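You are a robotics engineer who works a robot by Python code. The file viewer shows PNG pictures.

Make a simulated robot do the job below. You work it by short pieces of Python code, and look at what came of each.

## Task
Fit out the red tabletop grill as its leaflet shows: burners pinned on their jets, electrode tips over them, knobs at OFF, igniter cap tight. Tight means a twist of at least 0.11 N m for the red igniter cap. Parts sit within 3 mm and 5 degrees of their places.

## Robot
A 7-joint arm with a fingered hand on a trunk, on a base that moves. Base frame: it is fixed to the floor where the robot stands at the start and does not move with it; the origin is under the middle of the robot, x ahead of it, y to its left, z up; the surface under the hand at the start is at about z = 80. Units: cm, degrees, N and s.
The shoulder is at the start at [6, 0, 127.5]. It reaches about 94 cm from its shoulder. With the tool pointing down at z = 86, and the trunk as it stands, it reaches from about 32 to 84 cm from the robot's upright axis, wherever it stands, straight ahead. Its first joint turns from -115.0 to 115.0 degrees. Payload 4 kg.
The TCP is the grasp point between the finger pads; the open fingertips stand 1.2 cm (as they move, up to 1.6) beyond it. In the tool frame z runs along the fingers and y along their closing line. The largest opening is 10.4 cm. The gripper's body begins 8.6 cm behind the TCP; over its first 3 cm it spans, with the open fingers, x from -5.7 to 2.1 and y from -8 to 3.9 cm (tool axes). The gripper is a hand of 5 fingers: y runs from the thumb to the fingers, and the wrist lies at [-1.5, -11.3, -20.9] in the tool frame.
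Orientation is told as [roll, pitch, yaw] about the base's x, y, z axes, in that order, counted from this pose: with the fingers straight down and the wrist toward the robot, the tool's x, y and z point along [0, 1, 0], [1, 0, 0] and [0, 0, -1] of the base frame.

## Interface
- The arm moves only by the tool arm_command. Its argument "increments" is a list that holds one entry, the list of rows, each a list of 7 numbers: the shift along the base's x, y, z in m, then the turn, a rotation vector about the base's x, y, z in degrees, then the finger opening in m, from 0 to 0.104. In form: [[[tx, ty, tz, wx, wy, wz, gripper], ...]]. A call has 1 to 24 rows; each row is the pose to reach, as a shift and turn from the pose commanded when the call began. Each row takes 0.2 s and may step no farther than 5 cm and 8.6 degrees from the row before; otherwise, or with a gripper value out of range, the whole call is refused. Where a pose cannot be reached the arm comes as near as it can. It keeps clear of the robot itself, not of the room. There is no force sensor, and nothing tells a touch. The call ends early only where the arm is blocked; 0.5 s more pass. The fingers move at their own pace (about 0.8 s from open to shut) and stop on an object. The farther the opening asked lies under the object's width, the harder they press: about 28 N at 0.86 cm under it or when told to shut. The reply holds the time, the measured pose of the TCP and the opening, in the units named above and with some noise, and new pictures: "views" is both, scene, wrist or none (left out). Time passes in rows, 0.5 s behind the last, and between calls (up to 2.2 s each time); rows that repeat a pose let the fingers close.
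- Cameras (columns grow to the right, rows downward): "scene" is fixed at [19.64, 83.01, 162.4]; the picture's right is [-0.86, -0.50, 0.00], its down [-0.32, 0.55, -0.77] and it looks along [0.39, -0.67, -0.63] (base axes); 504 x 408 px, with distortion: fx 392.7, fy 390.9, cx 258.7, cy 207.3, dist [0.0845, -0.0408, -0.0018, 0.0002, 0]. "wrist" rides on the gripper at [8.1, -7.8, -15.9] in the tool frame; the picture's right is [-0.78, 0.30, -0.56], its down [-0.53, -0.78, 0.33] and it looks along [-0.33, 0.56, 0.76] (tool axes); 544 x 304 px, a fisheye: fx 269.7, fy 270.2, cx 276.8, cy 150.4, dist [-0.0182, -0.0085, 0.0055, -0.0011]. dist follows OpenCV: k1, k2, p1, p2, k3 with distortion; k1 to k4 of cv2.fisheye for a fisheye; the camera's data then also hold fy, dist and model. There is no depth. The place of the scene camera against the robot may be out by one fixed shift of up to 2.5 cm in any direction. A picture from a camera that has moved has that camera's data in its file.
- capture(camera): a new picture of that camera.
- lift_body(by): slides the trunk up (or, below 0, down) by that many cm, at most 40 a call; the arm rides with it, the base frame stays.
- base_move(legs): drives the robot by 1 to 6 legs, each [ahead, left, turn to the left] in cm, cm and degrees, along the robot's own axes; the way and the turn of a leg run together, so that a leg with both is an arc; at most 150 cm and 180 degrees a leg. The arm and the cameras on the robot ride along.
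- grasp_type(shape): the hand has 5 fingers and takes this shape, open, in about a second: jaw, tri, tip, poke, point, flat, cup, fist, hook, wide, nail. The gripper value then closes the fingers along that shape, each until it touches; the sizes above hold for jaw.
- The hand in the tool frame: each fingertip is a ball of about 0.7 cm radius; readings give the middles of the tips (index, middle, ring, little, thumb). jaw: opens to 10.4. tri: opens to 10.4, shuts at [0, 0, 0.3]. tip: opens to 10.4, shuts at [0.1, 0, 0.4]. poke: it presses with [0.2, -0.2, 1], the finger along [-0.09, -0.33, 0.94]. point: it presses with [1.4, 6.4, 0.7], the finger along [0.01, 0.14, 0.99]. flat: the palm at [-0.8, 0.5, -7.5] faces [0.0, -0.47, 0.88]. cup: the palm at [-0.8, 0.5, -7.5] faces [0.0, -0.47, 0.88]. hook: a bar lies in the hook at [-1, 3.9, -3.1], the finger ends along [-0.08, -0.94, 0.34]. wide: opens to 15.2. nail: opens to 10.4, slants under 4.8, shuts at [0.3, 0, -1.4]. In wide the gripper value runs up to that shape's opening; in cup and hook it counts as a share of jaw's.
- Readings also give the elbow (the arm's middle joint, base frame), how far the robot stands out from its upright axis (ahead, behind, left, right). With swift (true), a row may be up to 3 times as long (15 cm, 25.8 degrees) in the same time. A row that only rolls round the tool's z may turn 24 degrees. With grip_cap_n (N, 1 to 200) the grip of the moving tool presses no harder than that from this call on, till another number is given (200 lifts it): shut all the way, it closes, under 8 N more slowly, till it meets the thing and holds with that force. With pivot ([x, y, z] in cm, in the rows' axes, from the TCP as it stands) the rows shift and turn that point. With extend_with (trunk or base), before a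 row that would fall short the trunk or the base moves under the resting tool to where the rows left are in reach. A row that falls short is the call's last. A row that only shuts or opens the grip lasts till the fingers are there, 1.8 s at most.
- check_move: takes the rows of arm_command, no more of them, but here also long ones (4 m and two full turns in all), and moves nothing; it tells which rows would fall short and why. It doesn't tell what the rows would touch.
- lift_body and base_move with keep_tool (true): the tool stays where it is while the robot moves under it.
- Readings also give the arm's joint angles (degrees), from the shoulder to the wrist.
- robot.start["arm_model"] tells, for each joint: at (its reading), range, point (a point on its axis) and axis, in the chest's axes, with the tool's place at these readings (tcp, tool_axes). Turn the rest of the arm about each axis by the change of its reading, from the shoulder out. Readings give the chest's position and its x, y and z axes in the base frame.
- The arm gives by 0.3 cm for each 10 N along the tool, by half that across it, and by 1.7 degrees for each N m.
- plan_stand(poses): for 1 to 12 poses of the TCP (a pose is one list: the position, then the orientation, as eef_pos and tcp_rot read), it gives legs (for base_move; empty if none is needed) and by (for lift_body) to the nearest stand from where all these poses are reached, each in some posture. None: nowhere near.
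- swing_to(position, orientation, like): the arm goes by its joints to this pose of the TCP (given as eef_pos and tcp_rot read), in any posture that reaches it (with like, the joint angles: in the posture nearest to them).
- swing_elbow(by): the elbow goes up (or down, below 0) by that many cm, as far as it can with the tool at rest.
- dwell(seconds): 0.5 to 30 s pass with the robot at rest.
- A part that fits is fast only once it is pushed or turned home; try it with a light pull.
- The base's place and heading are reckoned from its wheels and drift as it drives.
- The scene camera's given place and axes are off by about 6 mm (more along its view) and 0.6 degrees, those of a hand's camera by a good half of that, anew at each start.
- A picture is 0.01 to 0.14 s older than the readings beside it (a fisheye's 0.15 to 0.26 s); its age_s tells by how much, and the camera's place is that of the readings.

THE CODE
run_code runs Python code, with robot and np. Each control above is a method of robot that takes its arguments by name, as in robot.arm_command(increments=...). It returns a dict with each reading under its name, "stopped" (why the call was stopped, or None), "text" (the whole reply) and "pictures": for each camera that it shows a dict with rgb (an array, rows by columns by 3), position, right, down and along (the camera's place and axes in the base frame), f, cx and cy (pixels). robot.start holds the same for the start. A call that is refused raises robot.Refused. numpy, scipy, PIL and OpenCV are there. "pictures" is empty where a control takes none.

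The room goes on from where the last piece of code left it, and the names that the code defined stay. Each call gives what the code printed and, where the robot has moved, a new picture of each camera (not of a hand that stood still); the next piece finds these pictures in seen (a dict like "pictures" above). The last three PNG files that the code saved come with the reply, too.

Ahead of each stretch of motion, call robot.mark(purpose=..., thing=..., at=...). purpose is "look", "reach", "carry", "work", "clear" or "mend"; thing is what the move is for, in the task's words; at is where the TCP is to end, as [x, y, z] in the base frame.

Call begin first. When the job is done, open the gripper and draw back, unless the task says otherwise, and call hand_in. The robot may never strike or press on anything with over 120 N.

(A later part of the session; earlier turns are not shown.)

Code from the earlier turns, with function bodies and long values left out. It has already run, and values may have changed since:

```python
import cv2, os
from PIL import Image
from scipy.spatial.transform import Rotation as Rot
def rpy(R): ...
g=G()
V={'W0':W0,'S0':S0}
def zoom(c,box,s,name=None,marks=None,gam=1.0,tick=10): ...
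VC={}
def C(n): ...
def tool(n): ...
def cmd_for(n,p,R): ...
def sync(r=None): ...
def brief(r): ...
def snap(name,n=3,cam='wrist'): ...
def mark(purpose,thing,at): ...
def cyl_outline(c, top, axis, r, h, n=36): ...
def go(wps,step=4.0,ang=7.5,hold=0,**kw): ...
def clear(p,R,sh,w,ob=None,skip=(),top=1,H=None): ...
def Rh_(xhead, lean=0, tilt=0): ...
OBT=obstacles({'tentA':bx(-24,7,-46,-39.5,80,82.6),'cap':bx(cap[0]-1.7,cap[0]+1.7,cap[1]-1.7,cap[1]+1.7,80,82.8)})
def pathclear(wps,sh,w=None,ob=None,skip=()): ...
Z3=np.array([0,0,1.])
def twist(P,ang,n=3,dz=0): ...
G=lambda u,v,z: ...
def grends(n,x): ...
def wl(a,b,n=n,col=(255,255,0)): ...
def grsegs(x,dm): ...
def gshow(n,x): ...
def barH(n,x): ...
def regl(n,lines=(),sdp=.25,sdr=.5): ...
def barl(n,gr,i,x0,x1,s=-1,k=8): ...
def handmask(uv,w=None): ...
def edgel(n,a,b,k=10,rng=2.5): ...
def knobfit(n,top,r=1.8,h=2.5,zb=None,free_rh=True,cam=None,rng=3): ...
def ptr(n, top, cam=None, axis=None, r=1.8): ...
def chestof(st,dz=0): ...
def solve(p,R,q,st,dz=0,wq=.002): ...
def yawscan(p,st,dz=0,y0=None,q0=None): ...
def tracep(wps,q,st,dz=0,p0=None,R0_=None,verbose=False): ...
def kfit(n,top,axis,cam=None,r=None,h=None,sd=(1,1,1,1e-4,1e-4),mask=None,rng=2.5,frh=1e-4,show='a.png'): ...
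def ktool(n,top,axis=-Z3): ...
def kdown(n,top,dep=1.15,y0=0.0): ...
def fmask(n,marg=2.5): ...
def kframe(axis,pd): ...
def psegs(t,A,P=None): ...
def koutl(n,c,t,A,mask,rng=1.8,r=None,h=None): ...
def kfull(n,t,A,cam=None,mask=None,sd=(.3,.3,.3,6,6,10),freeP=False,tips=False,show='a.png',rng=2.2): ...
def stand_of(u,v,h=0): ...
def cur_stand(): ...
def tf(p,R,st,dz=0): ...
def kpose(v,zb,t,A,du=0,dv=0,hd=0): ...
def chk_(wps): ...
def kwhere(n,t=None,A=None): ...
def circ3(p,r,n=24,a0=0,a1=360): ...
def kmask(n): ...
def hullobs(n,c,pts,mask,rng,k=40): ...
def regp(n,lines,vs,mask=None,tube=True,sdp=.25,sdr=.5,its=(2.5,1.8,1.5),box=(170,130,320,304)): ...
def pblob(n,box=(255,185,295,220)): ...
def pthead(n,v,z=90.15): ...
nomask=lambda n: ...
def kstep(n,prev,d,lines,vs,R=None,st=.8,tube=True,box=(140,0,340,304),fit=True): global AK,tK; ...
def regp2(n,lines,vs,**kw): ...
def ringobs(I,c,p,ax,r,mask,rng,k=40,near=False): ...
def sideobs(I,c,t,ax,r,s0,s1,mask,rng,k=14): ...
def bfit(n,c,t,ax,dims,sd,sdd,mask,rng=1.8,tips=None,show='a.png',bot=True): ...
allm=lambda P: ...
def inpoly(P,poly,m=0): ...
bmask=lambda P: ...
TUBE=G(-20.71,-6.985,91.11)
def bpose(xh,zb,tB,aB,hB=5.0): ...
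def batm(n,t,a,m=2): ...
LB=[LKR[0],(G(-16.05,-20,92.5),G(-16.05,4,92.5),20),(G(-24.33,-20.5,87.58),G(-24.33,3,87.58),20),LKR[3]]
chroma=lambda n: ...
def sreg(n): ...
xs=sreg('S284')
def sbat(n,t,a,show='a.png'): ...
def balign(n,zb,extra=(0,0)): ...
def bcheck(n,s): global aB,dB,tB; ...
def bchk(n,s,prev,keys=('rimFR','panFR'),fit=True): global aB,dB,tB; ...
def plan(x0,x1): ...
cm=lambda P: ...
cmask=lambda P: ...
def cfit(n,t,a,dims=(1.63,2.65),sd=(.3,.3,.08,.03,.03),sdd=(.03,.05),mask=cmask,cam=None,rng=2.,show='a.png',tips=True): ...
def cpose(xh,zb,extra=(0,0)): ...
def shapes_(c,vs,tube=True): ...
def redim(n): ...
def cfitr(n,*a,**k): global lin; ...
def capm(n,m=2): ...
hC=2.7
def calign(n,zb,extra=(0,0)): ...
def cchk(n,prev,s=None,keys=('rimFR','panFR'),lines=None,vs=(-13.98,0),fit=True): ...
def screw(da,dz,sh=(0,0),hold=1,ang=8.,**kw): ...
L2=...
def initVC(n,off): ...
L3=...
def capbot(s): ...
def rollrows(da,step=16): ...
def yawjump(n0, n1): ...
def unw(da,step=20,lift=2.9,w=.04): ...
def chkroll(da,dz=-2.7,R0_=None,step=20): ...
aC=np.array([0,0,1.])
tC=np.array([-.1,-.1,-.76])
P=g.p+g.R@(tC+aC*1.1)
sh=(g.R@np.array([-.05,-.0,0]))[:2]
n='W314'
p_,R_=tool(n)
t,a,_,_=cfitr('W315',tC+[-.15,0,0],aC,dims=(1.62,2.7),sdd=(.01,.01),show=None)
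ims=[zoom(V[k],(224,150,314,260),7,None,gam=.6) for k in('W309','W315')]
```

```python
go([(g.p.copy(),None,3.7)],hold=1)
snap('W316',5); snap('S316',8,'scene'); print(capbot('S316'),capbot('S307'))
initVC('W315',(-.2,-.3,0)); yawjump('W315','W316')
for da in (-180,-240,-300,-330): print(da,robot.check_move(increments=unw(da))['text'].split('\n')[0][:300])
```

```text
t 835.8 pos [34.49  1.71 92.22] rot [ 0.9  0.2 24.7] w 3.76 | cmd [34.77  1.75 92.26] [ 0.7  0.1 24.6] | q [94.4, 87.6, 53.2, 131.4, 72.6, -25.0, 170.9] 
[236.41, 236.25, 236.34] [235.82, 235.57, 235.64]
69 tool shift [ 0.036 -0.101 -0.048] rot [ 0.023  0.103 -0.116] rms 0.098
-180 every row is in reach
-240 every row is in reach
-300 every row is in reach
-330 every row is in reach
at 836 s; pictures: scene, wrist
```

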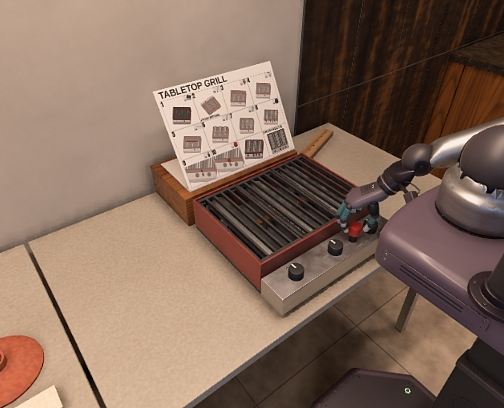

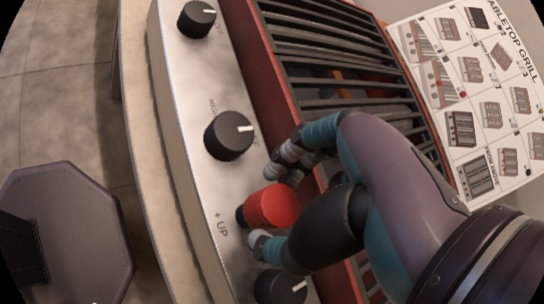

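```python
inc=unw(-254,19.6); inc[0].append(inc[0][-1])
Rn=g.R@Rot.from_euler('z',-254,degrees=True).as_matrix(); pn=g.p+[0,0,2.9]
mark('work','red igniter cap',pn)
r=robot.arm_command(increments=inc); g.last=r
if r['stopped'] or 'short' in r['text']: print(r['text']); sync(r)
else: g.p,g.R,g.w=pn,Rn,4.0; g.xh+=254
brief(r); print(g.xh,[l for l in r['text'].split('\n') if 'allow' in l])
snap('W317'); n='W317'; initVC(n,(-.3,-.3,0)); snap('S317',8,'scene'); print(capbot('S317'))
hc=cv2.convexHull(cyl_outline(C(n),np.r_[TUBE[:2],92.95],-Z3,1.66,2.7).astype(np.float32))[:,0]
regp(n,LB,[-13.98,0],mask=lambda P:nomask('W317')(P)&~inpoly(P,hc,4),its=(3.,2.,1.8,1.5),box=(100,10,400,304),sdp=.4)
tw,aw,_,_=cfitr(n,np.r_[TUBE[:2],92.95],-Z3,dims=(1.62,2.7),sd=(.04,.04,.2,.03,.03),sdd=(.01,.01),mask=nomask(n),cam=C(n),tips=False,show='a.png')
print(chkroll(240,-2.9))
```

```text
t 839.8 pos [34.72  1.84 95.02] rot [ -0.2   0.8 -81.1] w 4.06 | cmd [34.77  1.75 95.16] [ -0.2   0.6 -81.4] | q [41.2, 73.6, 46.3, 140.5, 53.9, -85.2, -14.2] 
30 ["joints allow a turn about the tool's z of: [250.0, -310.0]"]
[236.42, 236.25, 236.34]
W317 reg [-0.18 -0.09  0.08 -0.3  -0.97  0.3 ] [] [(11, 0.0, 0.3), (14, 0.3, 0.2), (6, 0.2, 1.0), None, (13, 0.2, 0.2), (36, 0.2, 0.3), (6, 0.0, 0.2)] offs [-0.17 -0.29  0.17] [-0.8   0.56 -0.07]
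W317 top [35.05  1.85 93.03] axis [ 0.001  0.003 -1.   ] bot [35.05  1.85 90.32] r,h 1.609 2.703 rms 0.6 79
every row is in reach
at 840 s; pictures: scene, wrist, b.png, a.png
```

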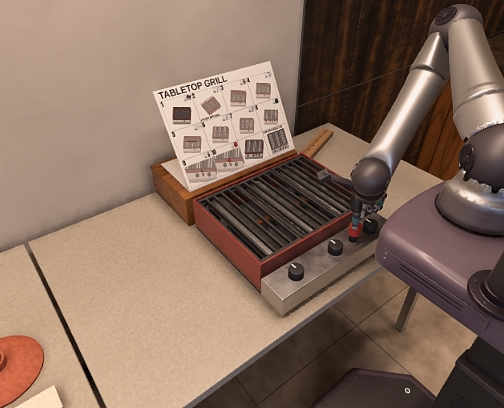

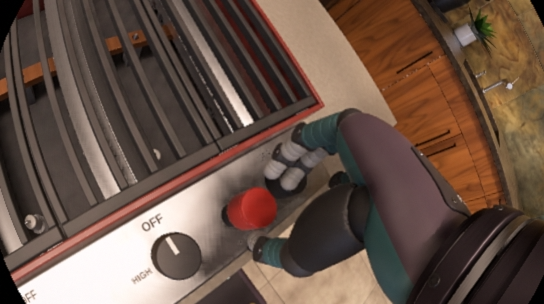

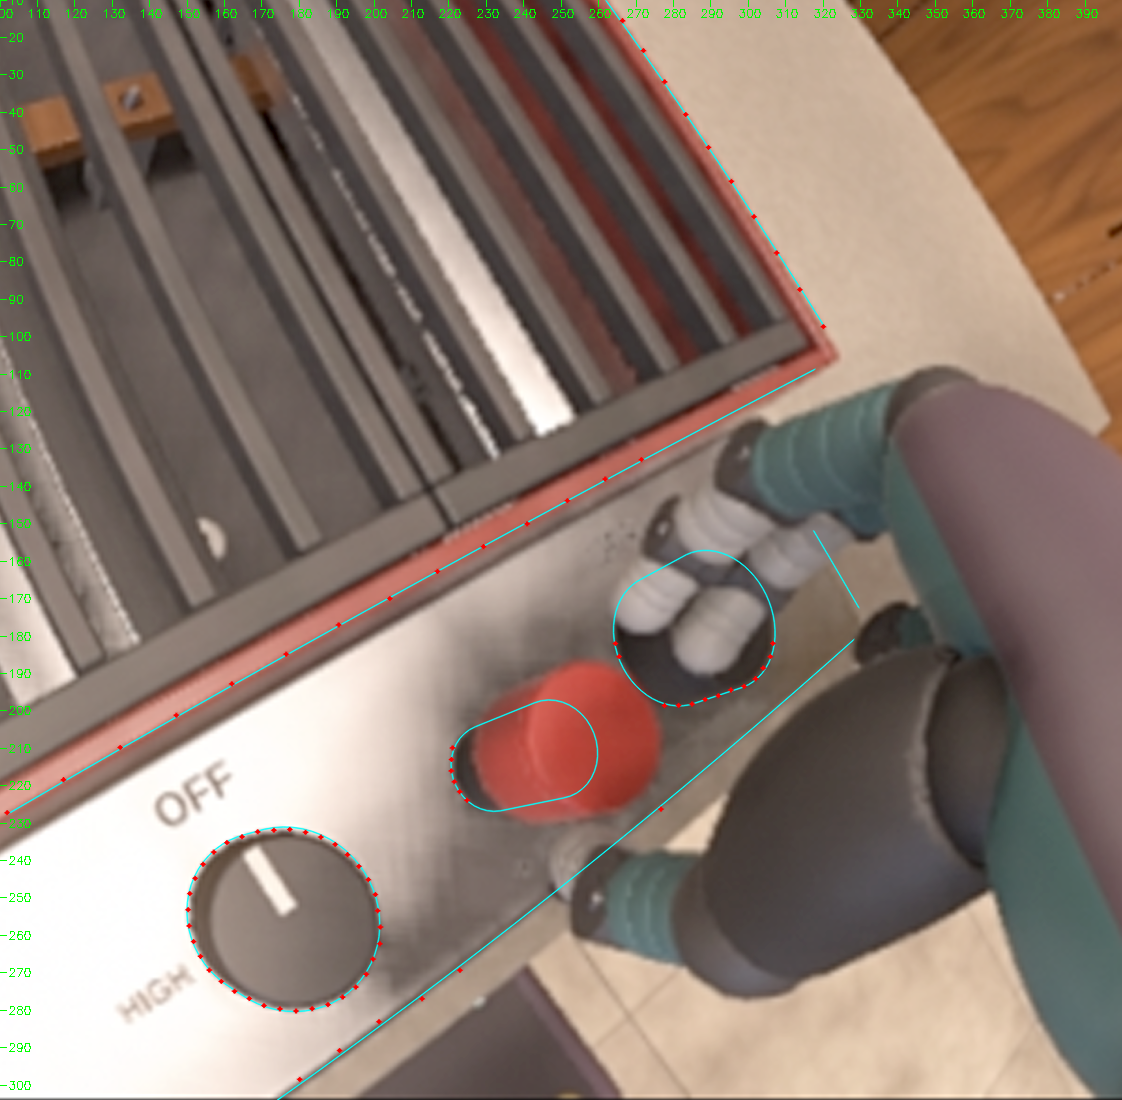

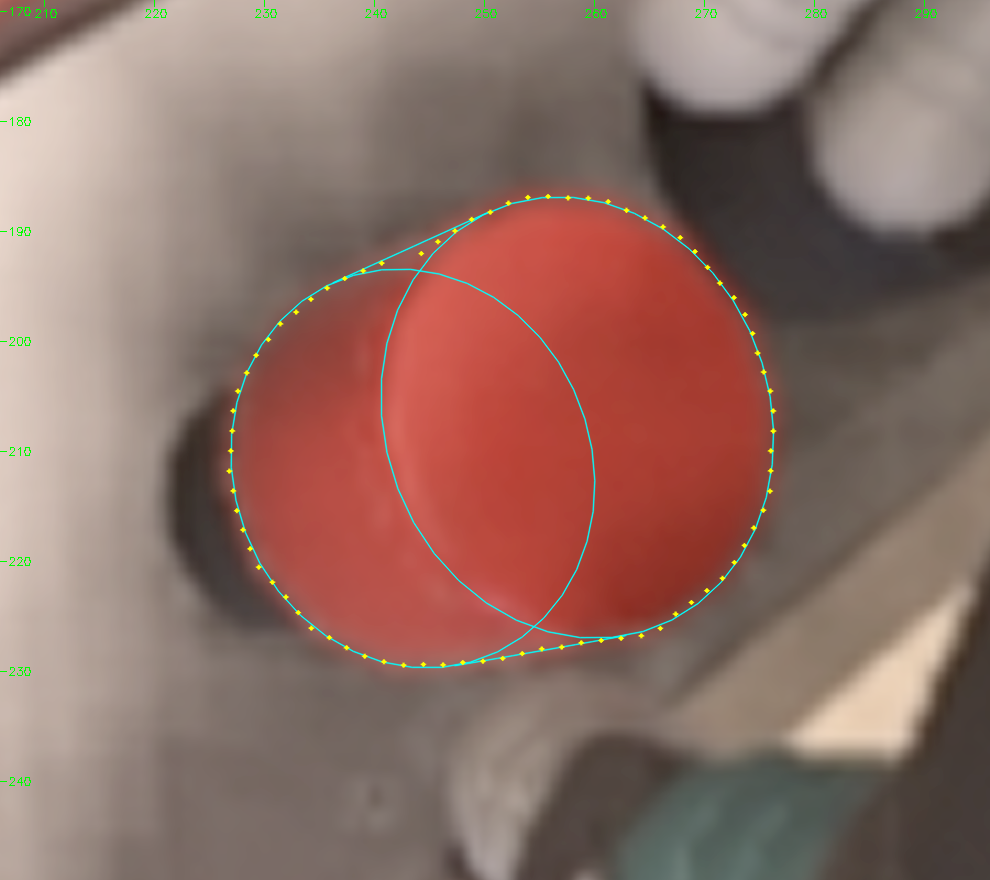

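```python
Rg=Rh_(30); tC=np.array([-.05,-.08,-.78])
pg=np.r_[TUBE[:2],93.0]-Rg@tC; pc,Rc=cmd_for(n,pg,Rg); Rc=Rot.from_rotvec(.5*Rot.from_matrix(Rc@Rg.T).as_rotvec()).as_matrix()@Rg; print(pc,rpy(Rc),clear(pg,Rg,'tri',4,OBT,skip=('cap','tube','batt')))
mark('reach','red igniter cap',pc)
go([(pc,Rc,4.0)],step=1.0,hold=1)
snap('W318')
t,a,_,_=cfitr('W318',tC,aC,dims=(1.62,2.7),sd=(.3,.3,.05,.01,.01),sdd=(.01,.01),mask=nomask('W318'),tips=False,show=None)
d=t+a*1.1-(tC+aC*1.1); d[2]=0; print('centre error',d)
go([(g.p+g.R@d,None,0.)],hold=1,grip_cap_n=18); print(np.array(g.last['fingertips'])[[0,1,4]].tolist())
snap('W319',5); t,a,_,_=cfitr('W319',tC,aC,dims=(1.62,2.7),sdd=(.01,.01),show=None)
mark('work','red igniter cap',g.p+[0,0,-.1])
screw(76,-.045,sh=(-.1,0))
snap('W320',5); snap('S320',8,'scene'); print(capbot('S320'),capbot('S312'))
t,a,_,_=cfitr('W320',tC,aC,dims=(1.62,2.7),sdd=(.01,.01),show=None)
n='W320'; initVC(n,(-.35,-.3,-.0))
regp(n,LB,[-13.98,0],mask=capm(n,5),its=(3.,2.,1.8,1.5),box=(100,20,370,304),sdp=.4)
p_,R_=tool(n); print('bot',(p_+R_@(t+hC*a)-TUBE).round(2),'top z',round((p_+R_@t)[2],2),'axis',(R_@a).round(3))
ims=[zoom(V[k],(224,150,314,260),7,None,gam=.6) for k in('W319','W320')]
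Image.fromarray(np.hstack(ims)).save('a.png')
```

```text
[34.957  1.491 92.395] [ -0.334  -0.357 -81.864] (np.float64(1.3039006027139297), 'index', 'front')
t 841.1 pos [34.86  1.53 92.31] rot [ -0.3  -0.2 -81.7] w 4.06 | cmd [34.96  1.49 92.39] [ -0.3  -0.4 -81.9] | q [39.1, 77.7, 42.6, 137.7, 50.4, -86.5, -11.9] 
W318 top [-0.07 -0.14 -0.76] axis [-0.004 -0.001  1.   ] bot [-0.08 -0.15  1.94] r,h 1.597 2.701 rms 0.6 46
centre error [-0.026 -0.063  0.   ]
t 843.0 pos [34.77  1.63 92.25] rot [ -0.3  -0.2 -81.7] w 2.56 | cmd [34.92  1.55 92.39] [ -0.3  -0.4 -81.9] | q [39.0, 77.9, 42.5, 137.6, 50.4, -86.6, -11.8] 
[[0.91, 1.8, 0.4], [-0.92, 1.91, 0.37], [-0.03, -2.04, 0.25]]
W319 top [-0.14  0.   -0.71] axis [ 0.014 -0.03   0.999] bot [-0.11 -0.08  1.99] r,h 1.615 2.703 rms 0.75 52
t 845.9 pos [34.68  1.55 92.14] rot [  -0.3   -0.3 -158. ] w 2.27 | cmd [34.71  1.54 92.35] [  -0.3   -0.4 -157.9] | q [46.6, 88.3, 60.1, 115.7, 94.4, -96.0, 24.6] 
xh -46 tips [[0.91, 1.8, 0.4], [-0.92, 1.66, 0.46], [-0.02, -2.11, 0.28]] pos-cmd [ 0.28  0.07 -0.21]
[236.51, 236.34, 236.43] [236.13, 236.03, 236.14]
W320 top [ 0.02 -0.1  -0.75] axis [ 0.01  -0.018  1.   ] bot [ 0.05 -0.15  1.95] r,h 1.616 2.703 rms 0.74 55
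W320 reg [-0.15  0.32 -0.27  0.09 -0.42 -0.33] [] [(9, 0.0, 0.1), (14, 0.0, 0.2), (9, -0.1, 0.4), (5, 0.2, 0.2), (34, 0.1, 0.3), (3, 0.5, 0.3), (9, -0.4, 0.2)] offs [-0.31 -0.29  0.08] [-0.08  0.35 -0.32]
bot [ 0.11  0.   -0.79] top z 93.02 axis [ 0.018  0.002 -1.   ]
at 846 s; pictures: scene, wrist, b.png, a.png
```

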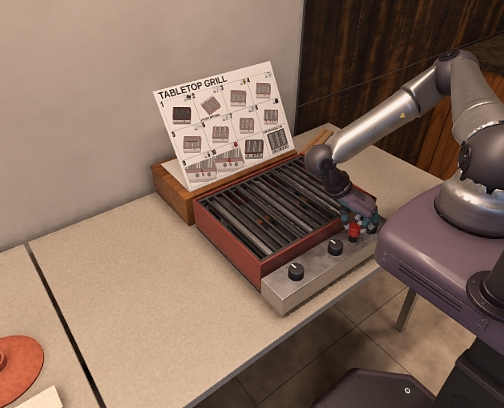

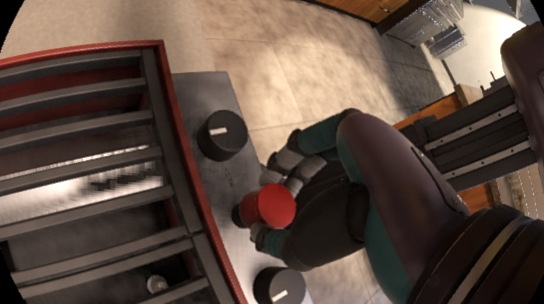

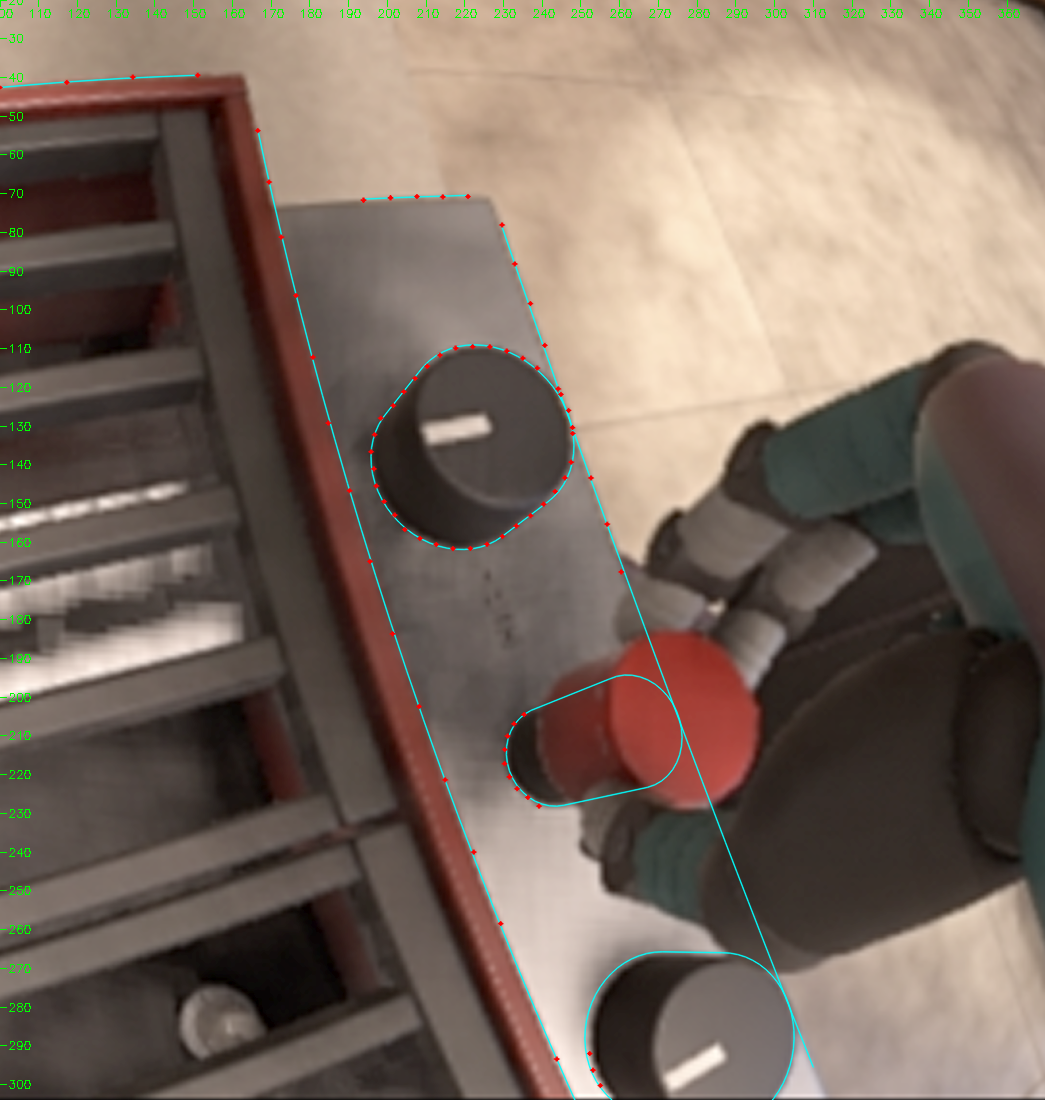

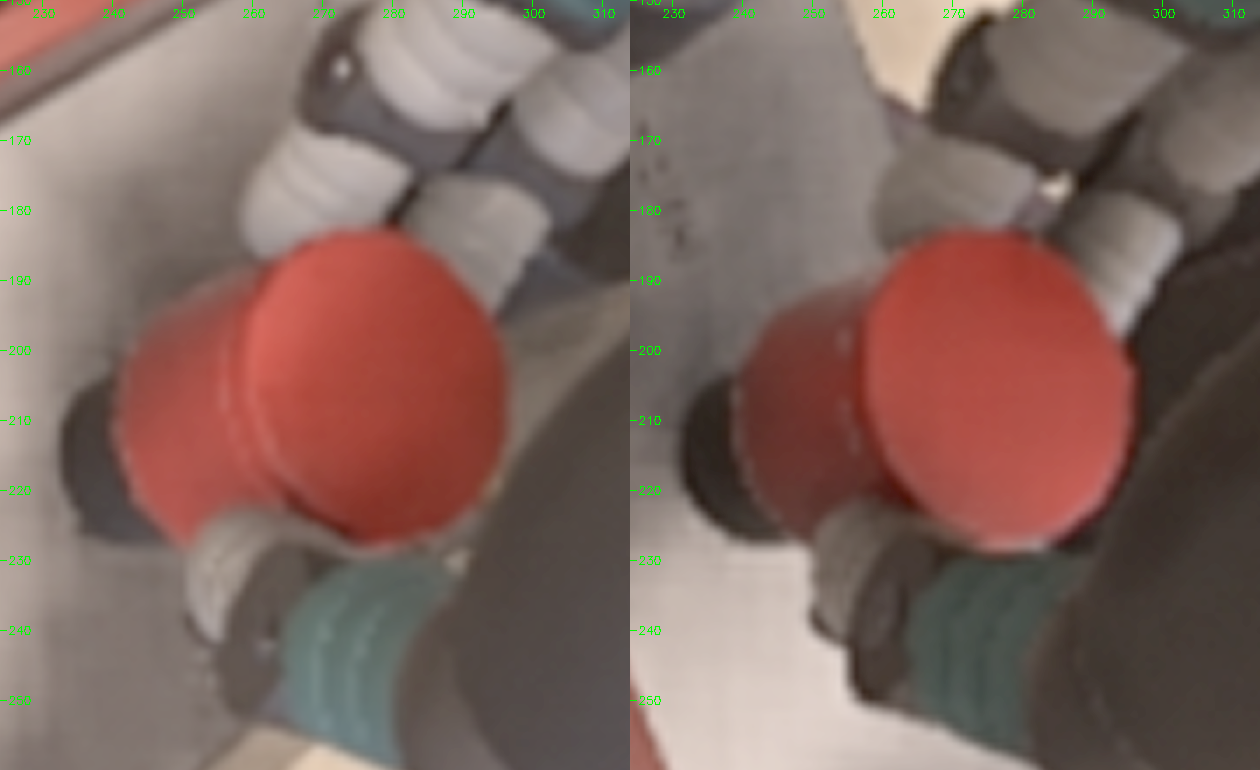

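```python
sh=(g.R@np.array([.05,0,0]))[:2]
screw(56,-.04,sh=tuple(sh))
snap('W321',5); snap('S321',8,'scene'); print(capbot('S321'),capbot('S313'))
t,a,_,_=cfitr('W321',tC,aC,dims=(1.62,2.7),sdd=(.01,.01),show=None)
n='W321'; initVC(n,(-.3,-.25,-.0))
regp(n,L2,[-13.98],mask=capm(n,5),its=(3.,2.,1.8,1.5),box=(20,100,340,304),sdp=.4)
p_,R_=tool(n); print('bot',(p_+R_@(t+hC*a)-TUBE).round(2),'top z',round((p_+R_@t)[2],2),'axis',(R_@a).round(3))
ims=[zoom(V[k],(224,150,314,260),7,None,gam=.6) for k in('W298','W321')]
Image.fromarray(np.hstack(ims)).save('a.png')
```

```text
t 848.2 pos [34.5   1.54 92.21] rot [ -0.3  -0.5 146.2] w 2.32 | cmd [34.69  1.57 92.31] [ -0.3  -0.4 146.1] | q [60.6, 93.2, 64.5, 107.1, 111.2, -86.9, 54.0] 
xh -102 tips [[0.9, 1.69, 0.41], [-0.92, 1.66, 0.46], [-0.12, -2.22, 0.38]] pos-cmd [ 0.12  0.03 -0.1 ]
[237.21, 236.04, 235.6] [236.46, 236.2, 236.24]
W321 top [-0.03 -0.13 -0.78] axis [ 0.006 -0.011  1.   ] bot [-0.02 -0.17  1.92] r,h 1.594 2.702 rms 1.01 54
W321 reg [ 0.92  0.6   0.08  0.4  -1.61  0.3 ] [] [(6, 0.5, 0.5), (11, 0.2, 0.3), (10, 0.3, 0.4), (8, -0.5, 0.2), (36, -0.1, 0.4), (8, -0.2, 0.2)] offs [-0.31 -0.33  0.04] [ 1.34 -0.61 -0.59]
bot [ 0.05 -0.05 -0.76] top z 93.05 axis [-0.007 -0.027 -1.   ]
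at 848 s; pictures: scene, wrist, b.png, a.png
```

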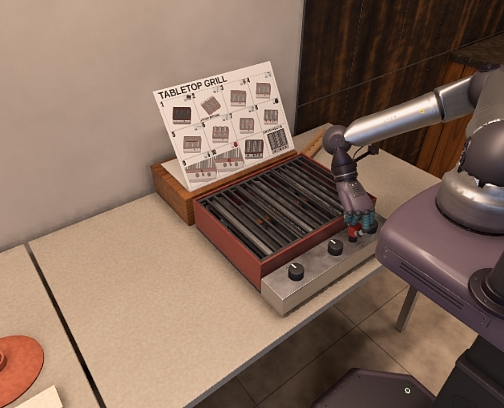

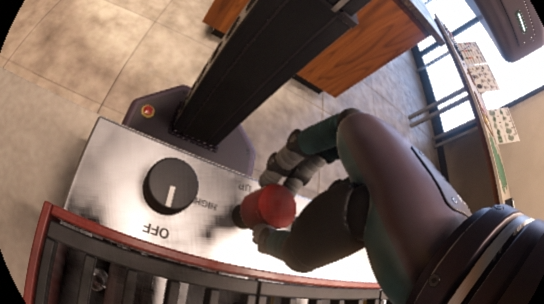

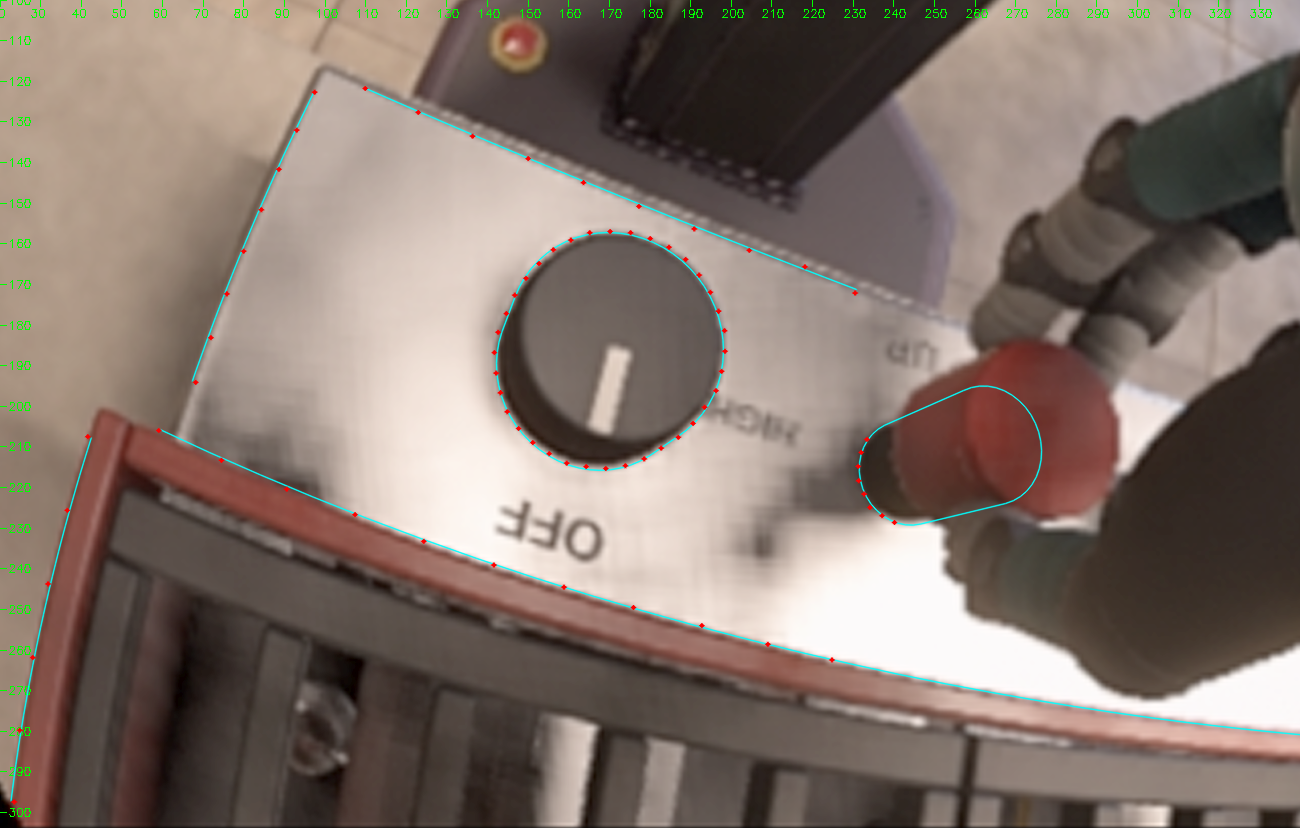

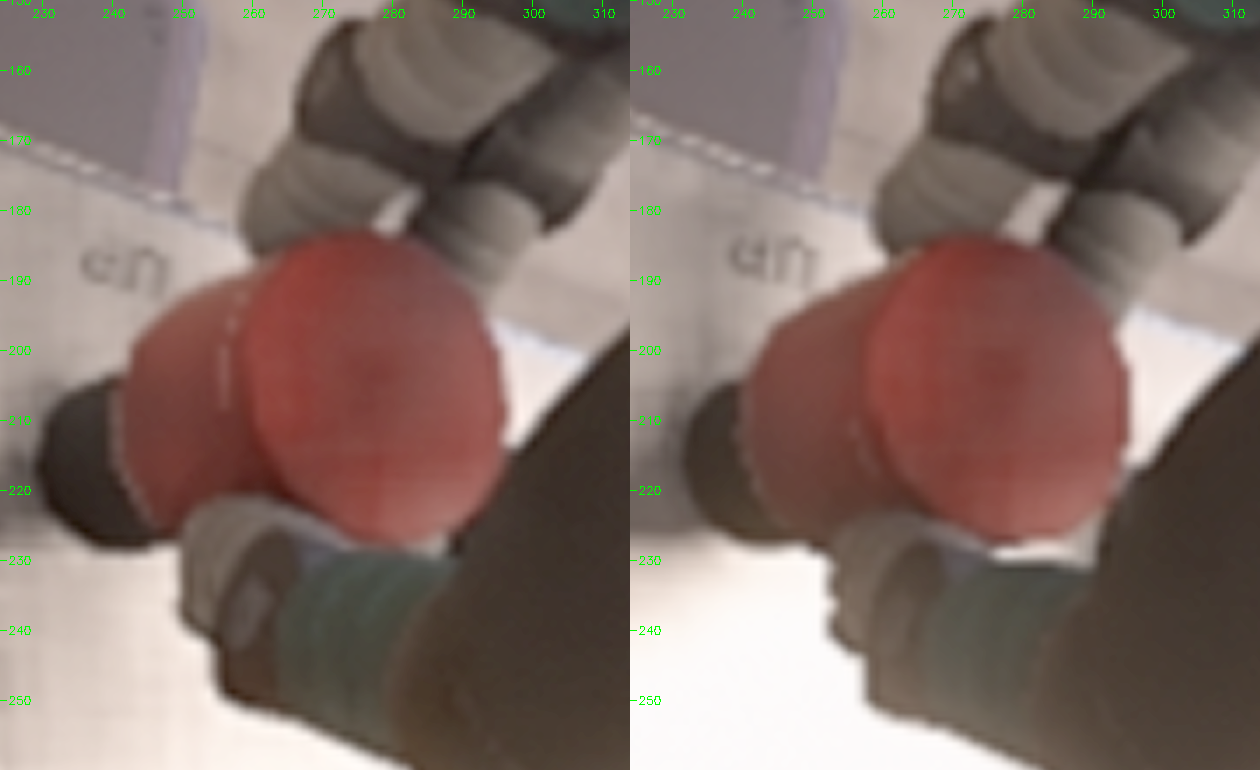

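```python
screw(32,-.01)
snap('W322',5); snap('S322',8,'scene'); print(capbot('S322'))
t,a,_,_=cfitr('W322',tC,aC,dims=(1.62,2.7),sdd=(.01,.01),show=None)
ims=[zoom(V[k],(224,150,314,260),5,None,gam=.6) for k in('W319','W321','W322')]
Image.fromarray(np.hstack(ims)).save('a.png')
```

```text
t 850.1 pos [34.43  1.69 92.12] rot [ -0.5  -0.3 114.4] w 2.32 | cmd [34.7   1.62 92.3 ] [ -0.3  -0.4 114.1] | q [71.4, 94.9, 64.7, 108.5, 115.2, -75.2, 72.1] 
xh -134 tips [[0.88, 1.76, 0.37], [-0.74, 1.8, 0.3], [-0.2, -2.2, 0.28]] pos-cmd [ 0.04  0.13 -0.18]
[238.23, 234.95, 234.86]
W322 top [-0.03 -0.14 -0.8 ] axis [0.004 0.009 1.   ] bot [-0.02 -0.12  1.91] r,h 1.619 2.701 rms 0.85 54
at 850 s; pictures: scene, wrist, a.png
```

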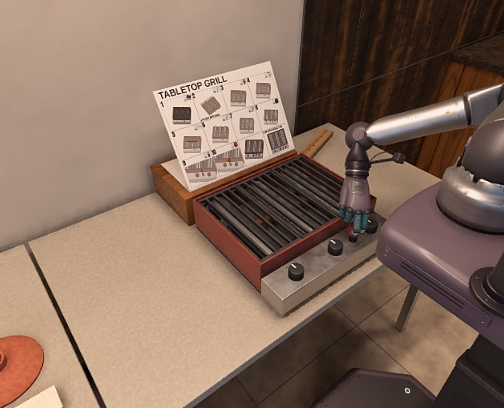

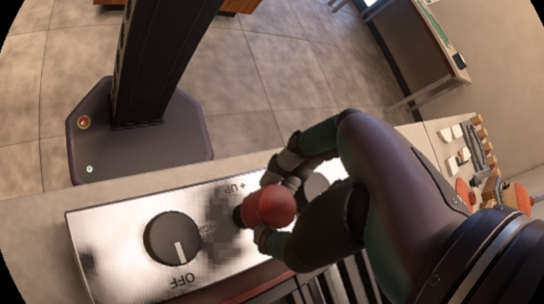

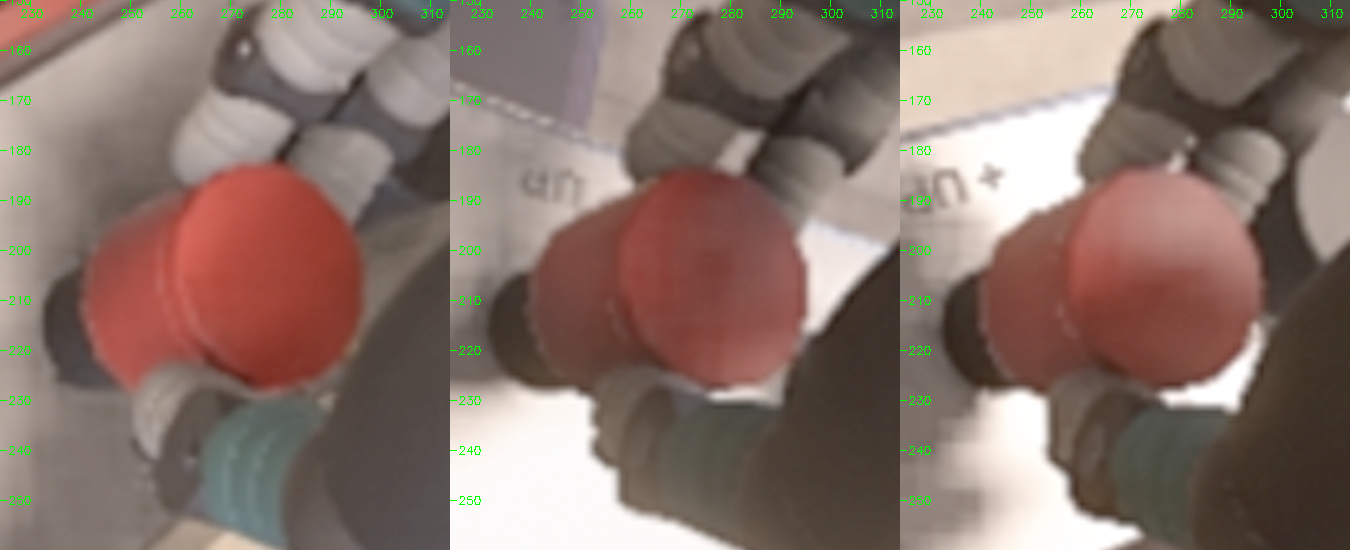

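```python
screw(48,-.02)
snap('W323',5); snap('S323',8,'scene'); print(capbot('S323'),capbot('S314'))
t,a,_,_=cfitr('W323',tC,aC,dims=(1.62,2.7),sdd=(.01,.01),show=None)
n='W323'; initVC(n,(-.25,-.3,-.0))
regp(n,L3,[-13.98,0,13.98],mask=capm(n,5),its=(3.,2.,1.8,1.5),box=(150,20,420,304),sdp=.4)
p_,R_=tool(n); print('bot',(p_+R_@(t+hC*a)-TUBE).round(2),'top z',round((p_+R_@t)[2],2),'axis',(R_@a).round(3))
ims=[zoom(V[k],(224,150,314,260),5,None,gam=.6) for k in('W304','W314','W323')]
Image.fromarray(np.hstack(ims)).save('a.png')
```

```text
t 852.2 pos [34.26  1.9  92.09] rot [-0.1 -0.3 67. ] w 2.19 | cmd [34.76  1.67 92.28] [-0.3 -0.4 66.1] | q [87.7, 93.7, 60.8, 118.5, 111.2, -49.4, 105.1] 
xh -182 tips [[0.85, 1.38, 0.31], [-0.72, 1.89, 0.38], [-0.3, -2.09, 0.16]] pos-cmd [-0.19  0.29 -0.19]
[237.8, 237.08, 236.75] [237.44, 236.38, 236.14]
W323 top [-0.24 -0.25 -0.8 ] axis [0.103 0.131 0.986] bot [0.04 0.1  1.87] r,h 1.625 2.702 rms 1.8 31
W323 reg [0.51 0.81 1.08 1.19 0.33 0.04] [] [(5, -0.4, 0.9), (6, -0.3, 0.6), (6, -0.2, 0.2), (10, 0.0, 0.2), (8, 0.2, 0.4), (5, -0.2, 0.5), (12, 0.1, 0.6), (6, -0.1, 0.3)] offs [-0.59 -0.33  0.82] [-1.08  0.21 -1.49]
bot [ 0.31  0.29 -1.51] top z 92.25 axis [-0.034  0.182 -0.983]
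at 852 s; pictures: scene, wrist, b.png, a.png
```

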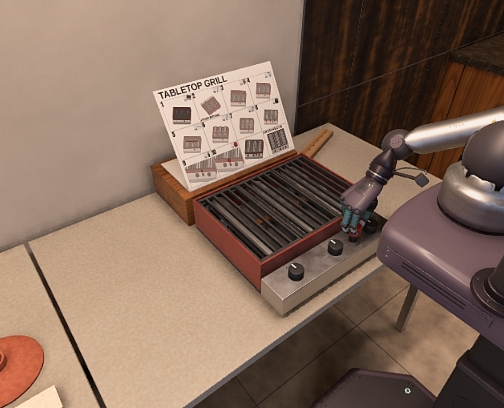

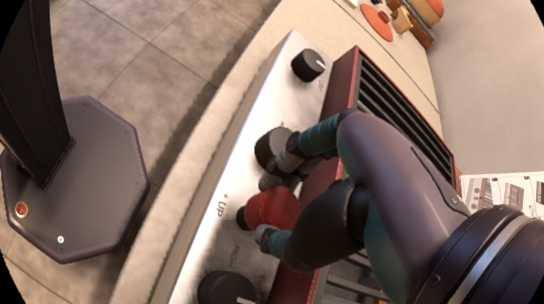

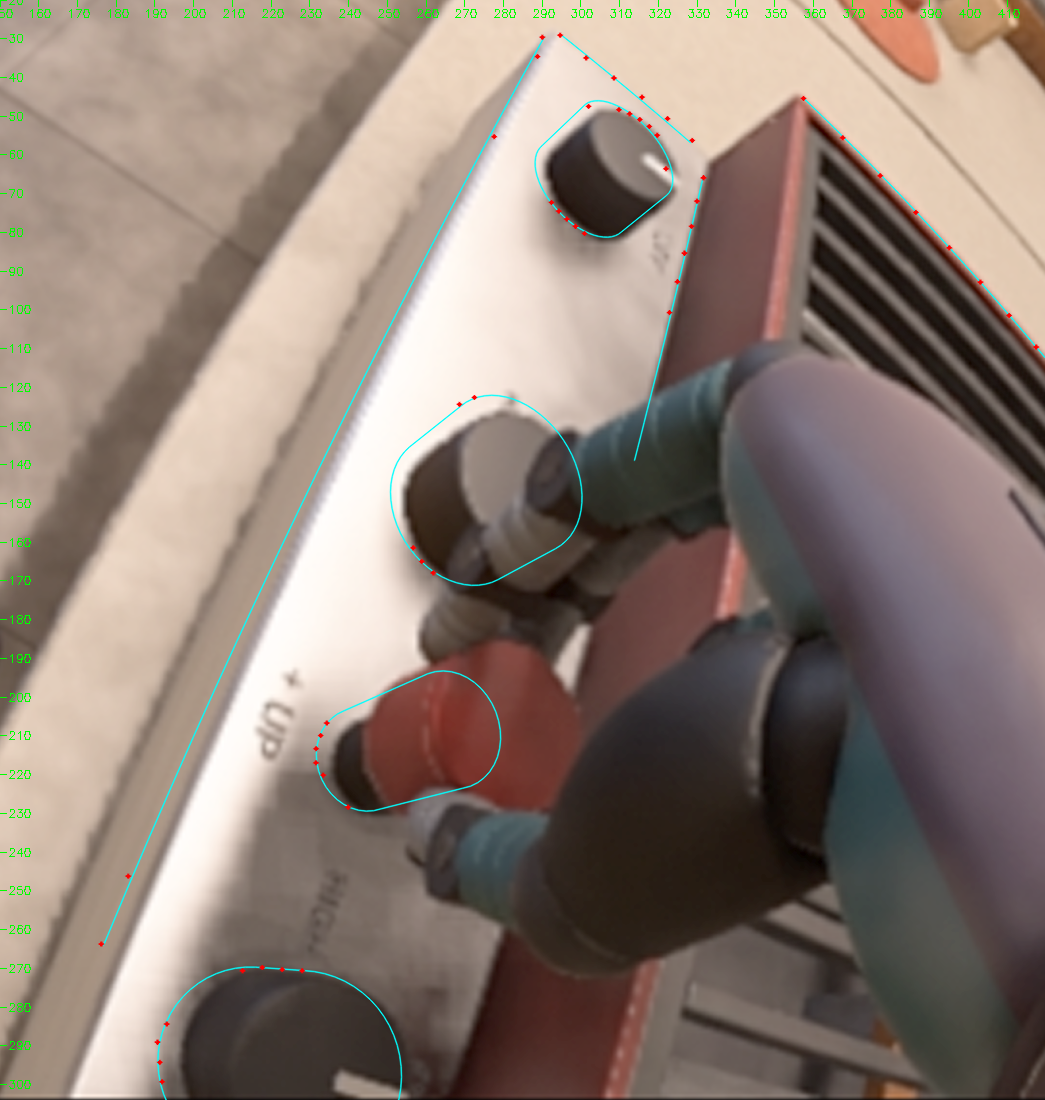

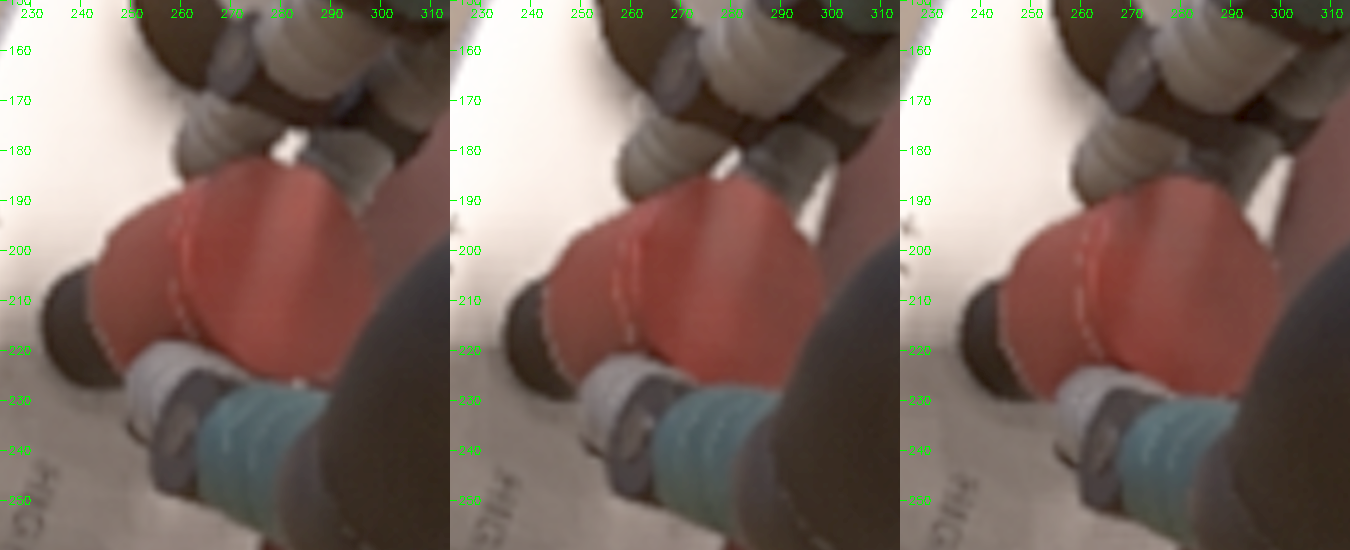

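```python
n='W323'; initVC(n,(.05,-.55,.1))
regp(n,L3,[-13.98,0,13.98],mask=capm(n,8),its=(3.,2.,1.8,1.5),box=(150,20,420,304),sdp=.4)
t,a,_,_=cfitr('W323',[-.38,-.15,-.85],aC,dims=(1.62,2.7),sdd=(.01,.01),show=None,tips=False)
p_,R_=tool(n); print('bot',(p_+R_@(t+hC*a)-TUBE).round(2),'top z',round((p_+R_@t)[2],2),'axis',(R_@a).round(3))
mark('clear','red igniter cap',g.p+[0,0,4])
go([(g.p.copy(),None,4.2)],hold=2)
snap('W324',5); snap('S324',8,'scene'); print(capbot('S324'),capbot('S316'))
yawjump('W323','W324')
n='W324'; initVC(n,(-.25,-.3,0))
regp(n,L3,[-13.98,0,13.98],mask=capm(n,8),its=(3.,2.,1.8,1.5),box=(150,20,420,304),sdp=.4)
ims=[zoom(V[k],(224,150,314,260),7,None,gam=.6) for k in('W323','W324')]
Image.fromarray(np.hstack(ims)).save('a.png')
```

```text
W323 reg [ 0.36 -0.1   0.41 -0.26  0.25 -0.1 ] [] [(24, -0.4, 0.7), (6, -0.1, 0.6), (3, -1.2, 0.1), (10, 0.0, 0.2), (12, -0.4, 0.3), (14, 0.1, 0.2), (36, 0.0, 0.5), None] offs [ 0.03 -0.43  0.2 ] [ 0.21  0.13 -0.81]
W323 top [-0.38 -0.13 -0.81] axis [-0.005 -0.019  1.   ] bot [-0.39 -0.18  1.89] r,h 1.615 2.699 rms 0.94 46
bot [-0.03 -0.08 -0.92] top z 92.89 axis [ 0.007 -0.02  -1.   ]
t 853.8 pos [34.67  1.7  92.09] rot [-0.3 -0.2 66.3] w 4.38 | cmd [34.76  1.67 92.28] [-0.3 -0.4 66.1] | q [87.6, 93.7, 60.8, 118.5, 110.9, -48.7, 105.7] 
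[236.59, 236.56, 236.69] [236.41, 236.25, 236.34]
40 tool shift [ 0.147 -0.178  0.269] rot [-0.49   0.005 -1.018] rms 0.399
W324 reg [ 0.4  -0.37  0.34 -0.75  0.3  -0.24] [] [(24, 0.1, 0.6), (4, 0.2, 0.3), (4, -1.2, 0.0), (10, 0.0, 0.2), (14, -0.1, 0.3), (16, -0.0, 0.3), (35, 0.1, 0.4), (6, -0.1, 0.2)] offs [-0.3  -0.38  0.12] [0.78 0.42 0.04]
at 854 s; pictures: scene, wrist, b.png, a.png
```

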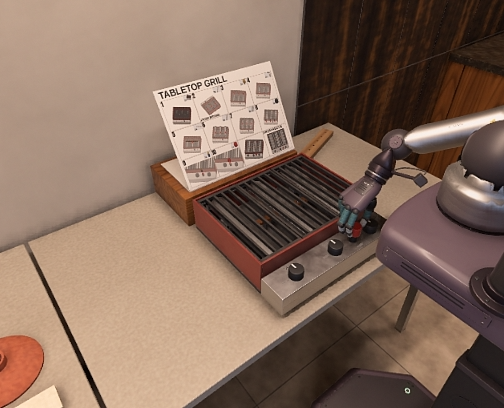

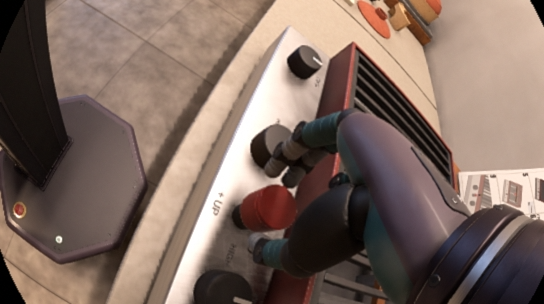

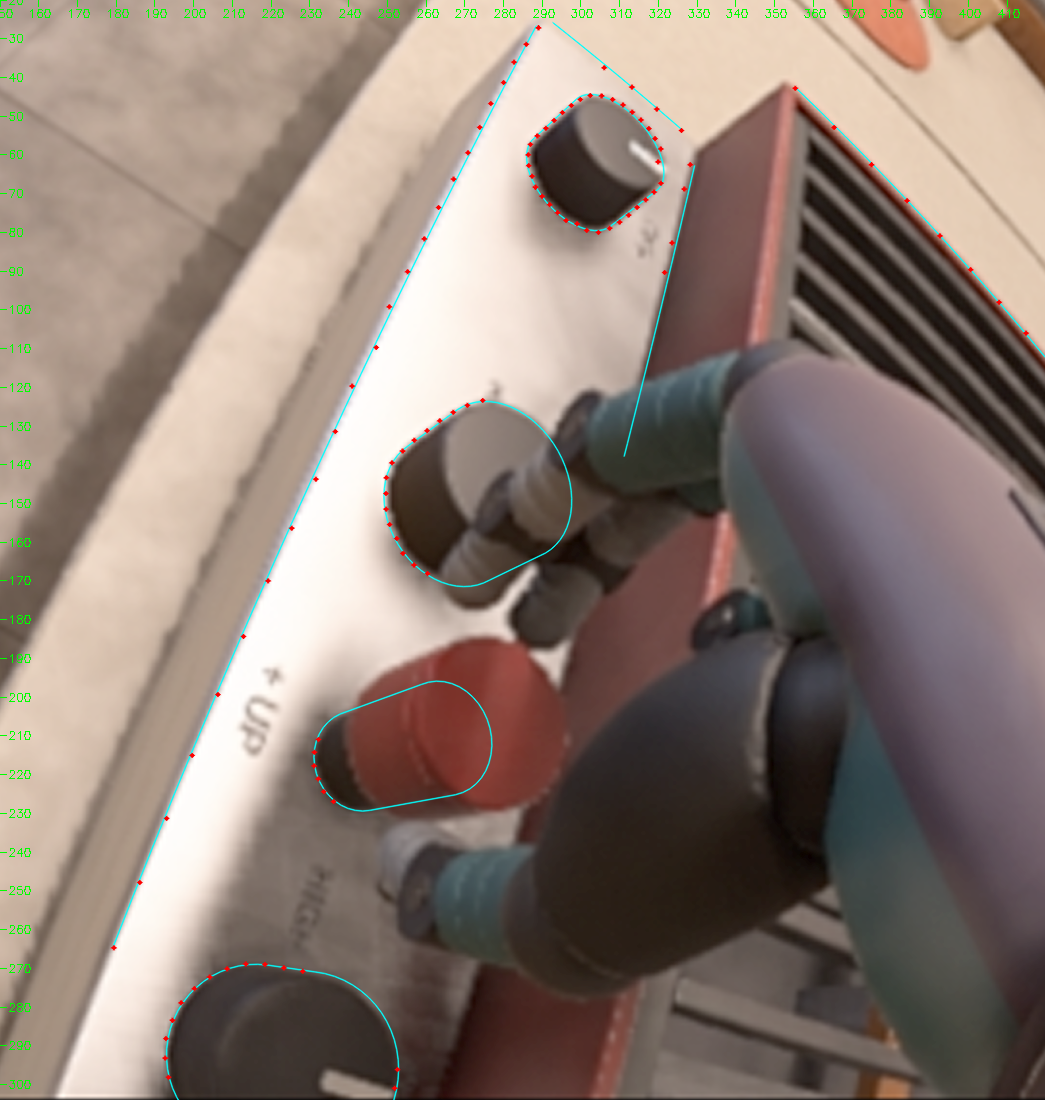

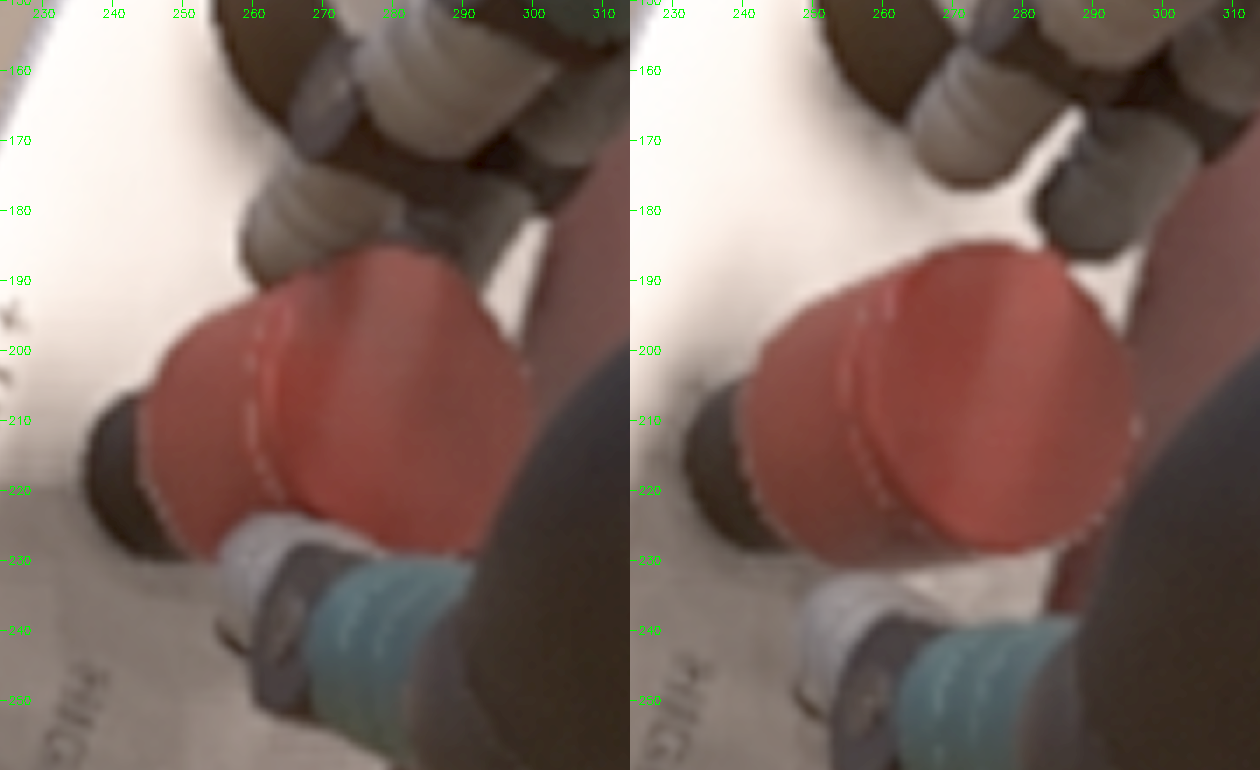

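```python
Rw=Rh_(190)
wps=[(g.p+[0,0,4.5],g.R.copy(),4.4),(G(-17,-11,103),Rh_(186),7.),(G(-12,-16,110),Rw,8.)]
pathclear(wps,'tri',None,skip=('cap','tube','batt')); tx=chk_(wps); print(tx)
assert 'every row' in tx
mark('clear','red igniter cap',wps[-1][0])
go([(wps[0][0],None,4.4,2.3)]+wps[1:],hold=1)
snap('W325',5); snap('S325',8,'scene'); VC['S325']=xs; print(capbot('S325'))
zoom(V['S325'],(180,120,400,320),5,'a.png',gam=.8)
zoom(V['W325'],(0,0,544,304),2.5,'b.png',gam=.8,tick=20)
```

```text
min clear 3.27 ('middle', 'front') row 0 of 15
every row is in reach
t 856.1 pos [ 39.61  -9.74 109.89] rot [ 0.1 -0.2 78.4] w 7.79 | cmd [ 39.8   -9.76 110.  ] [ 0.   0.  78.2] | q [81.1, 81.3, 85.7, 98.0, 135.4, -81.9, 91.8] 
[236.55, 236.45, 236.57]
at 856 s; pictures: scene, wrist, a.png, b.png
```

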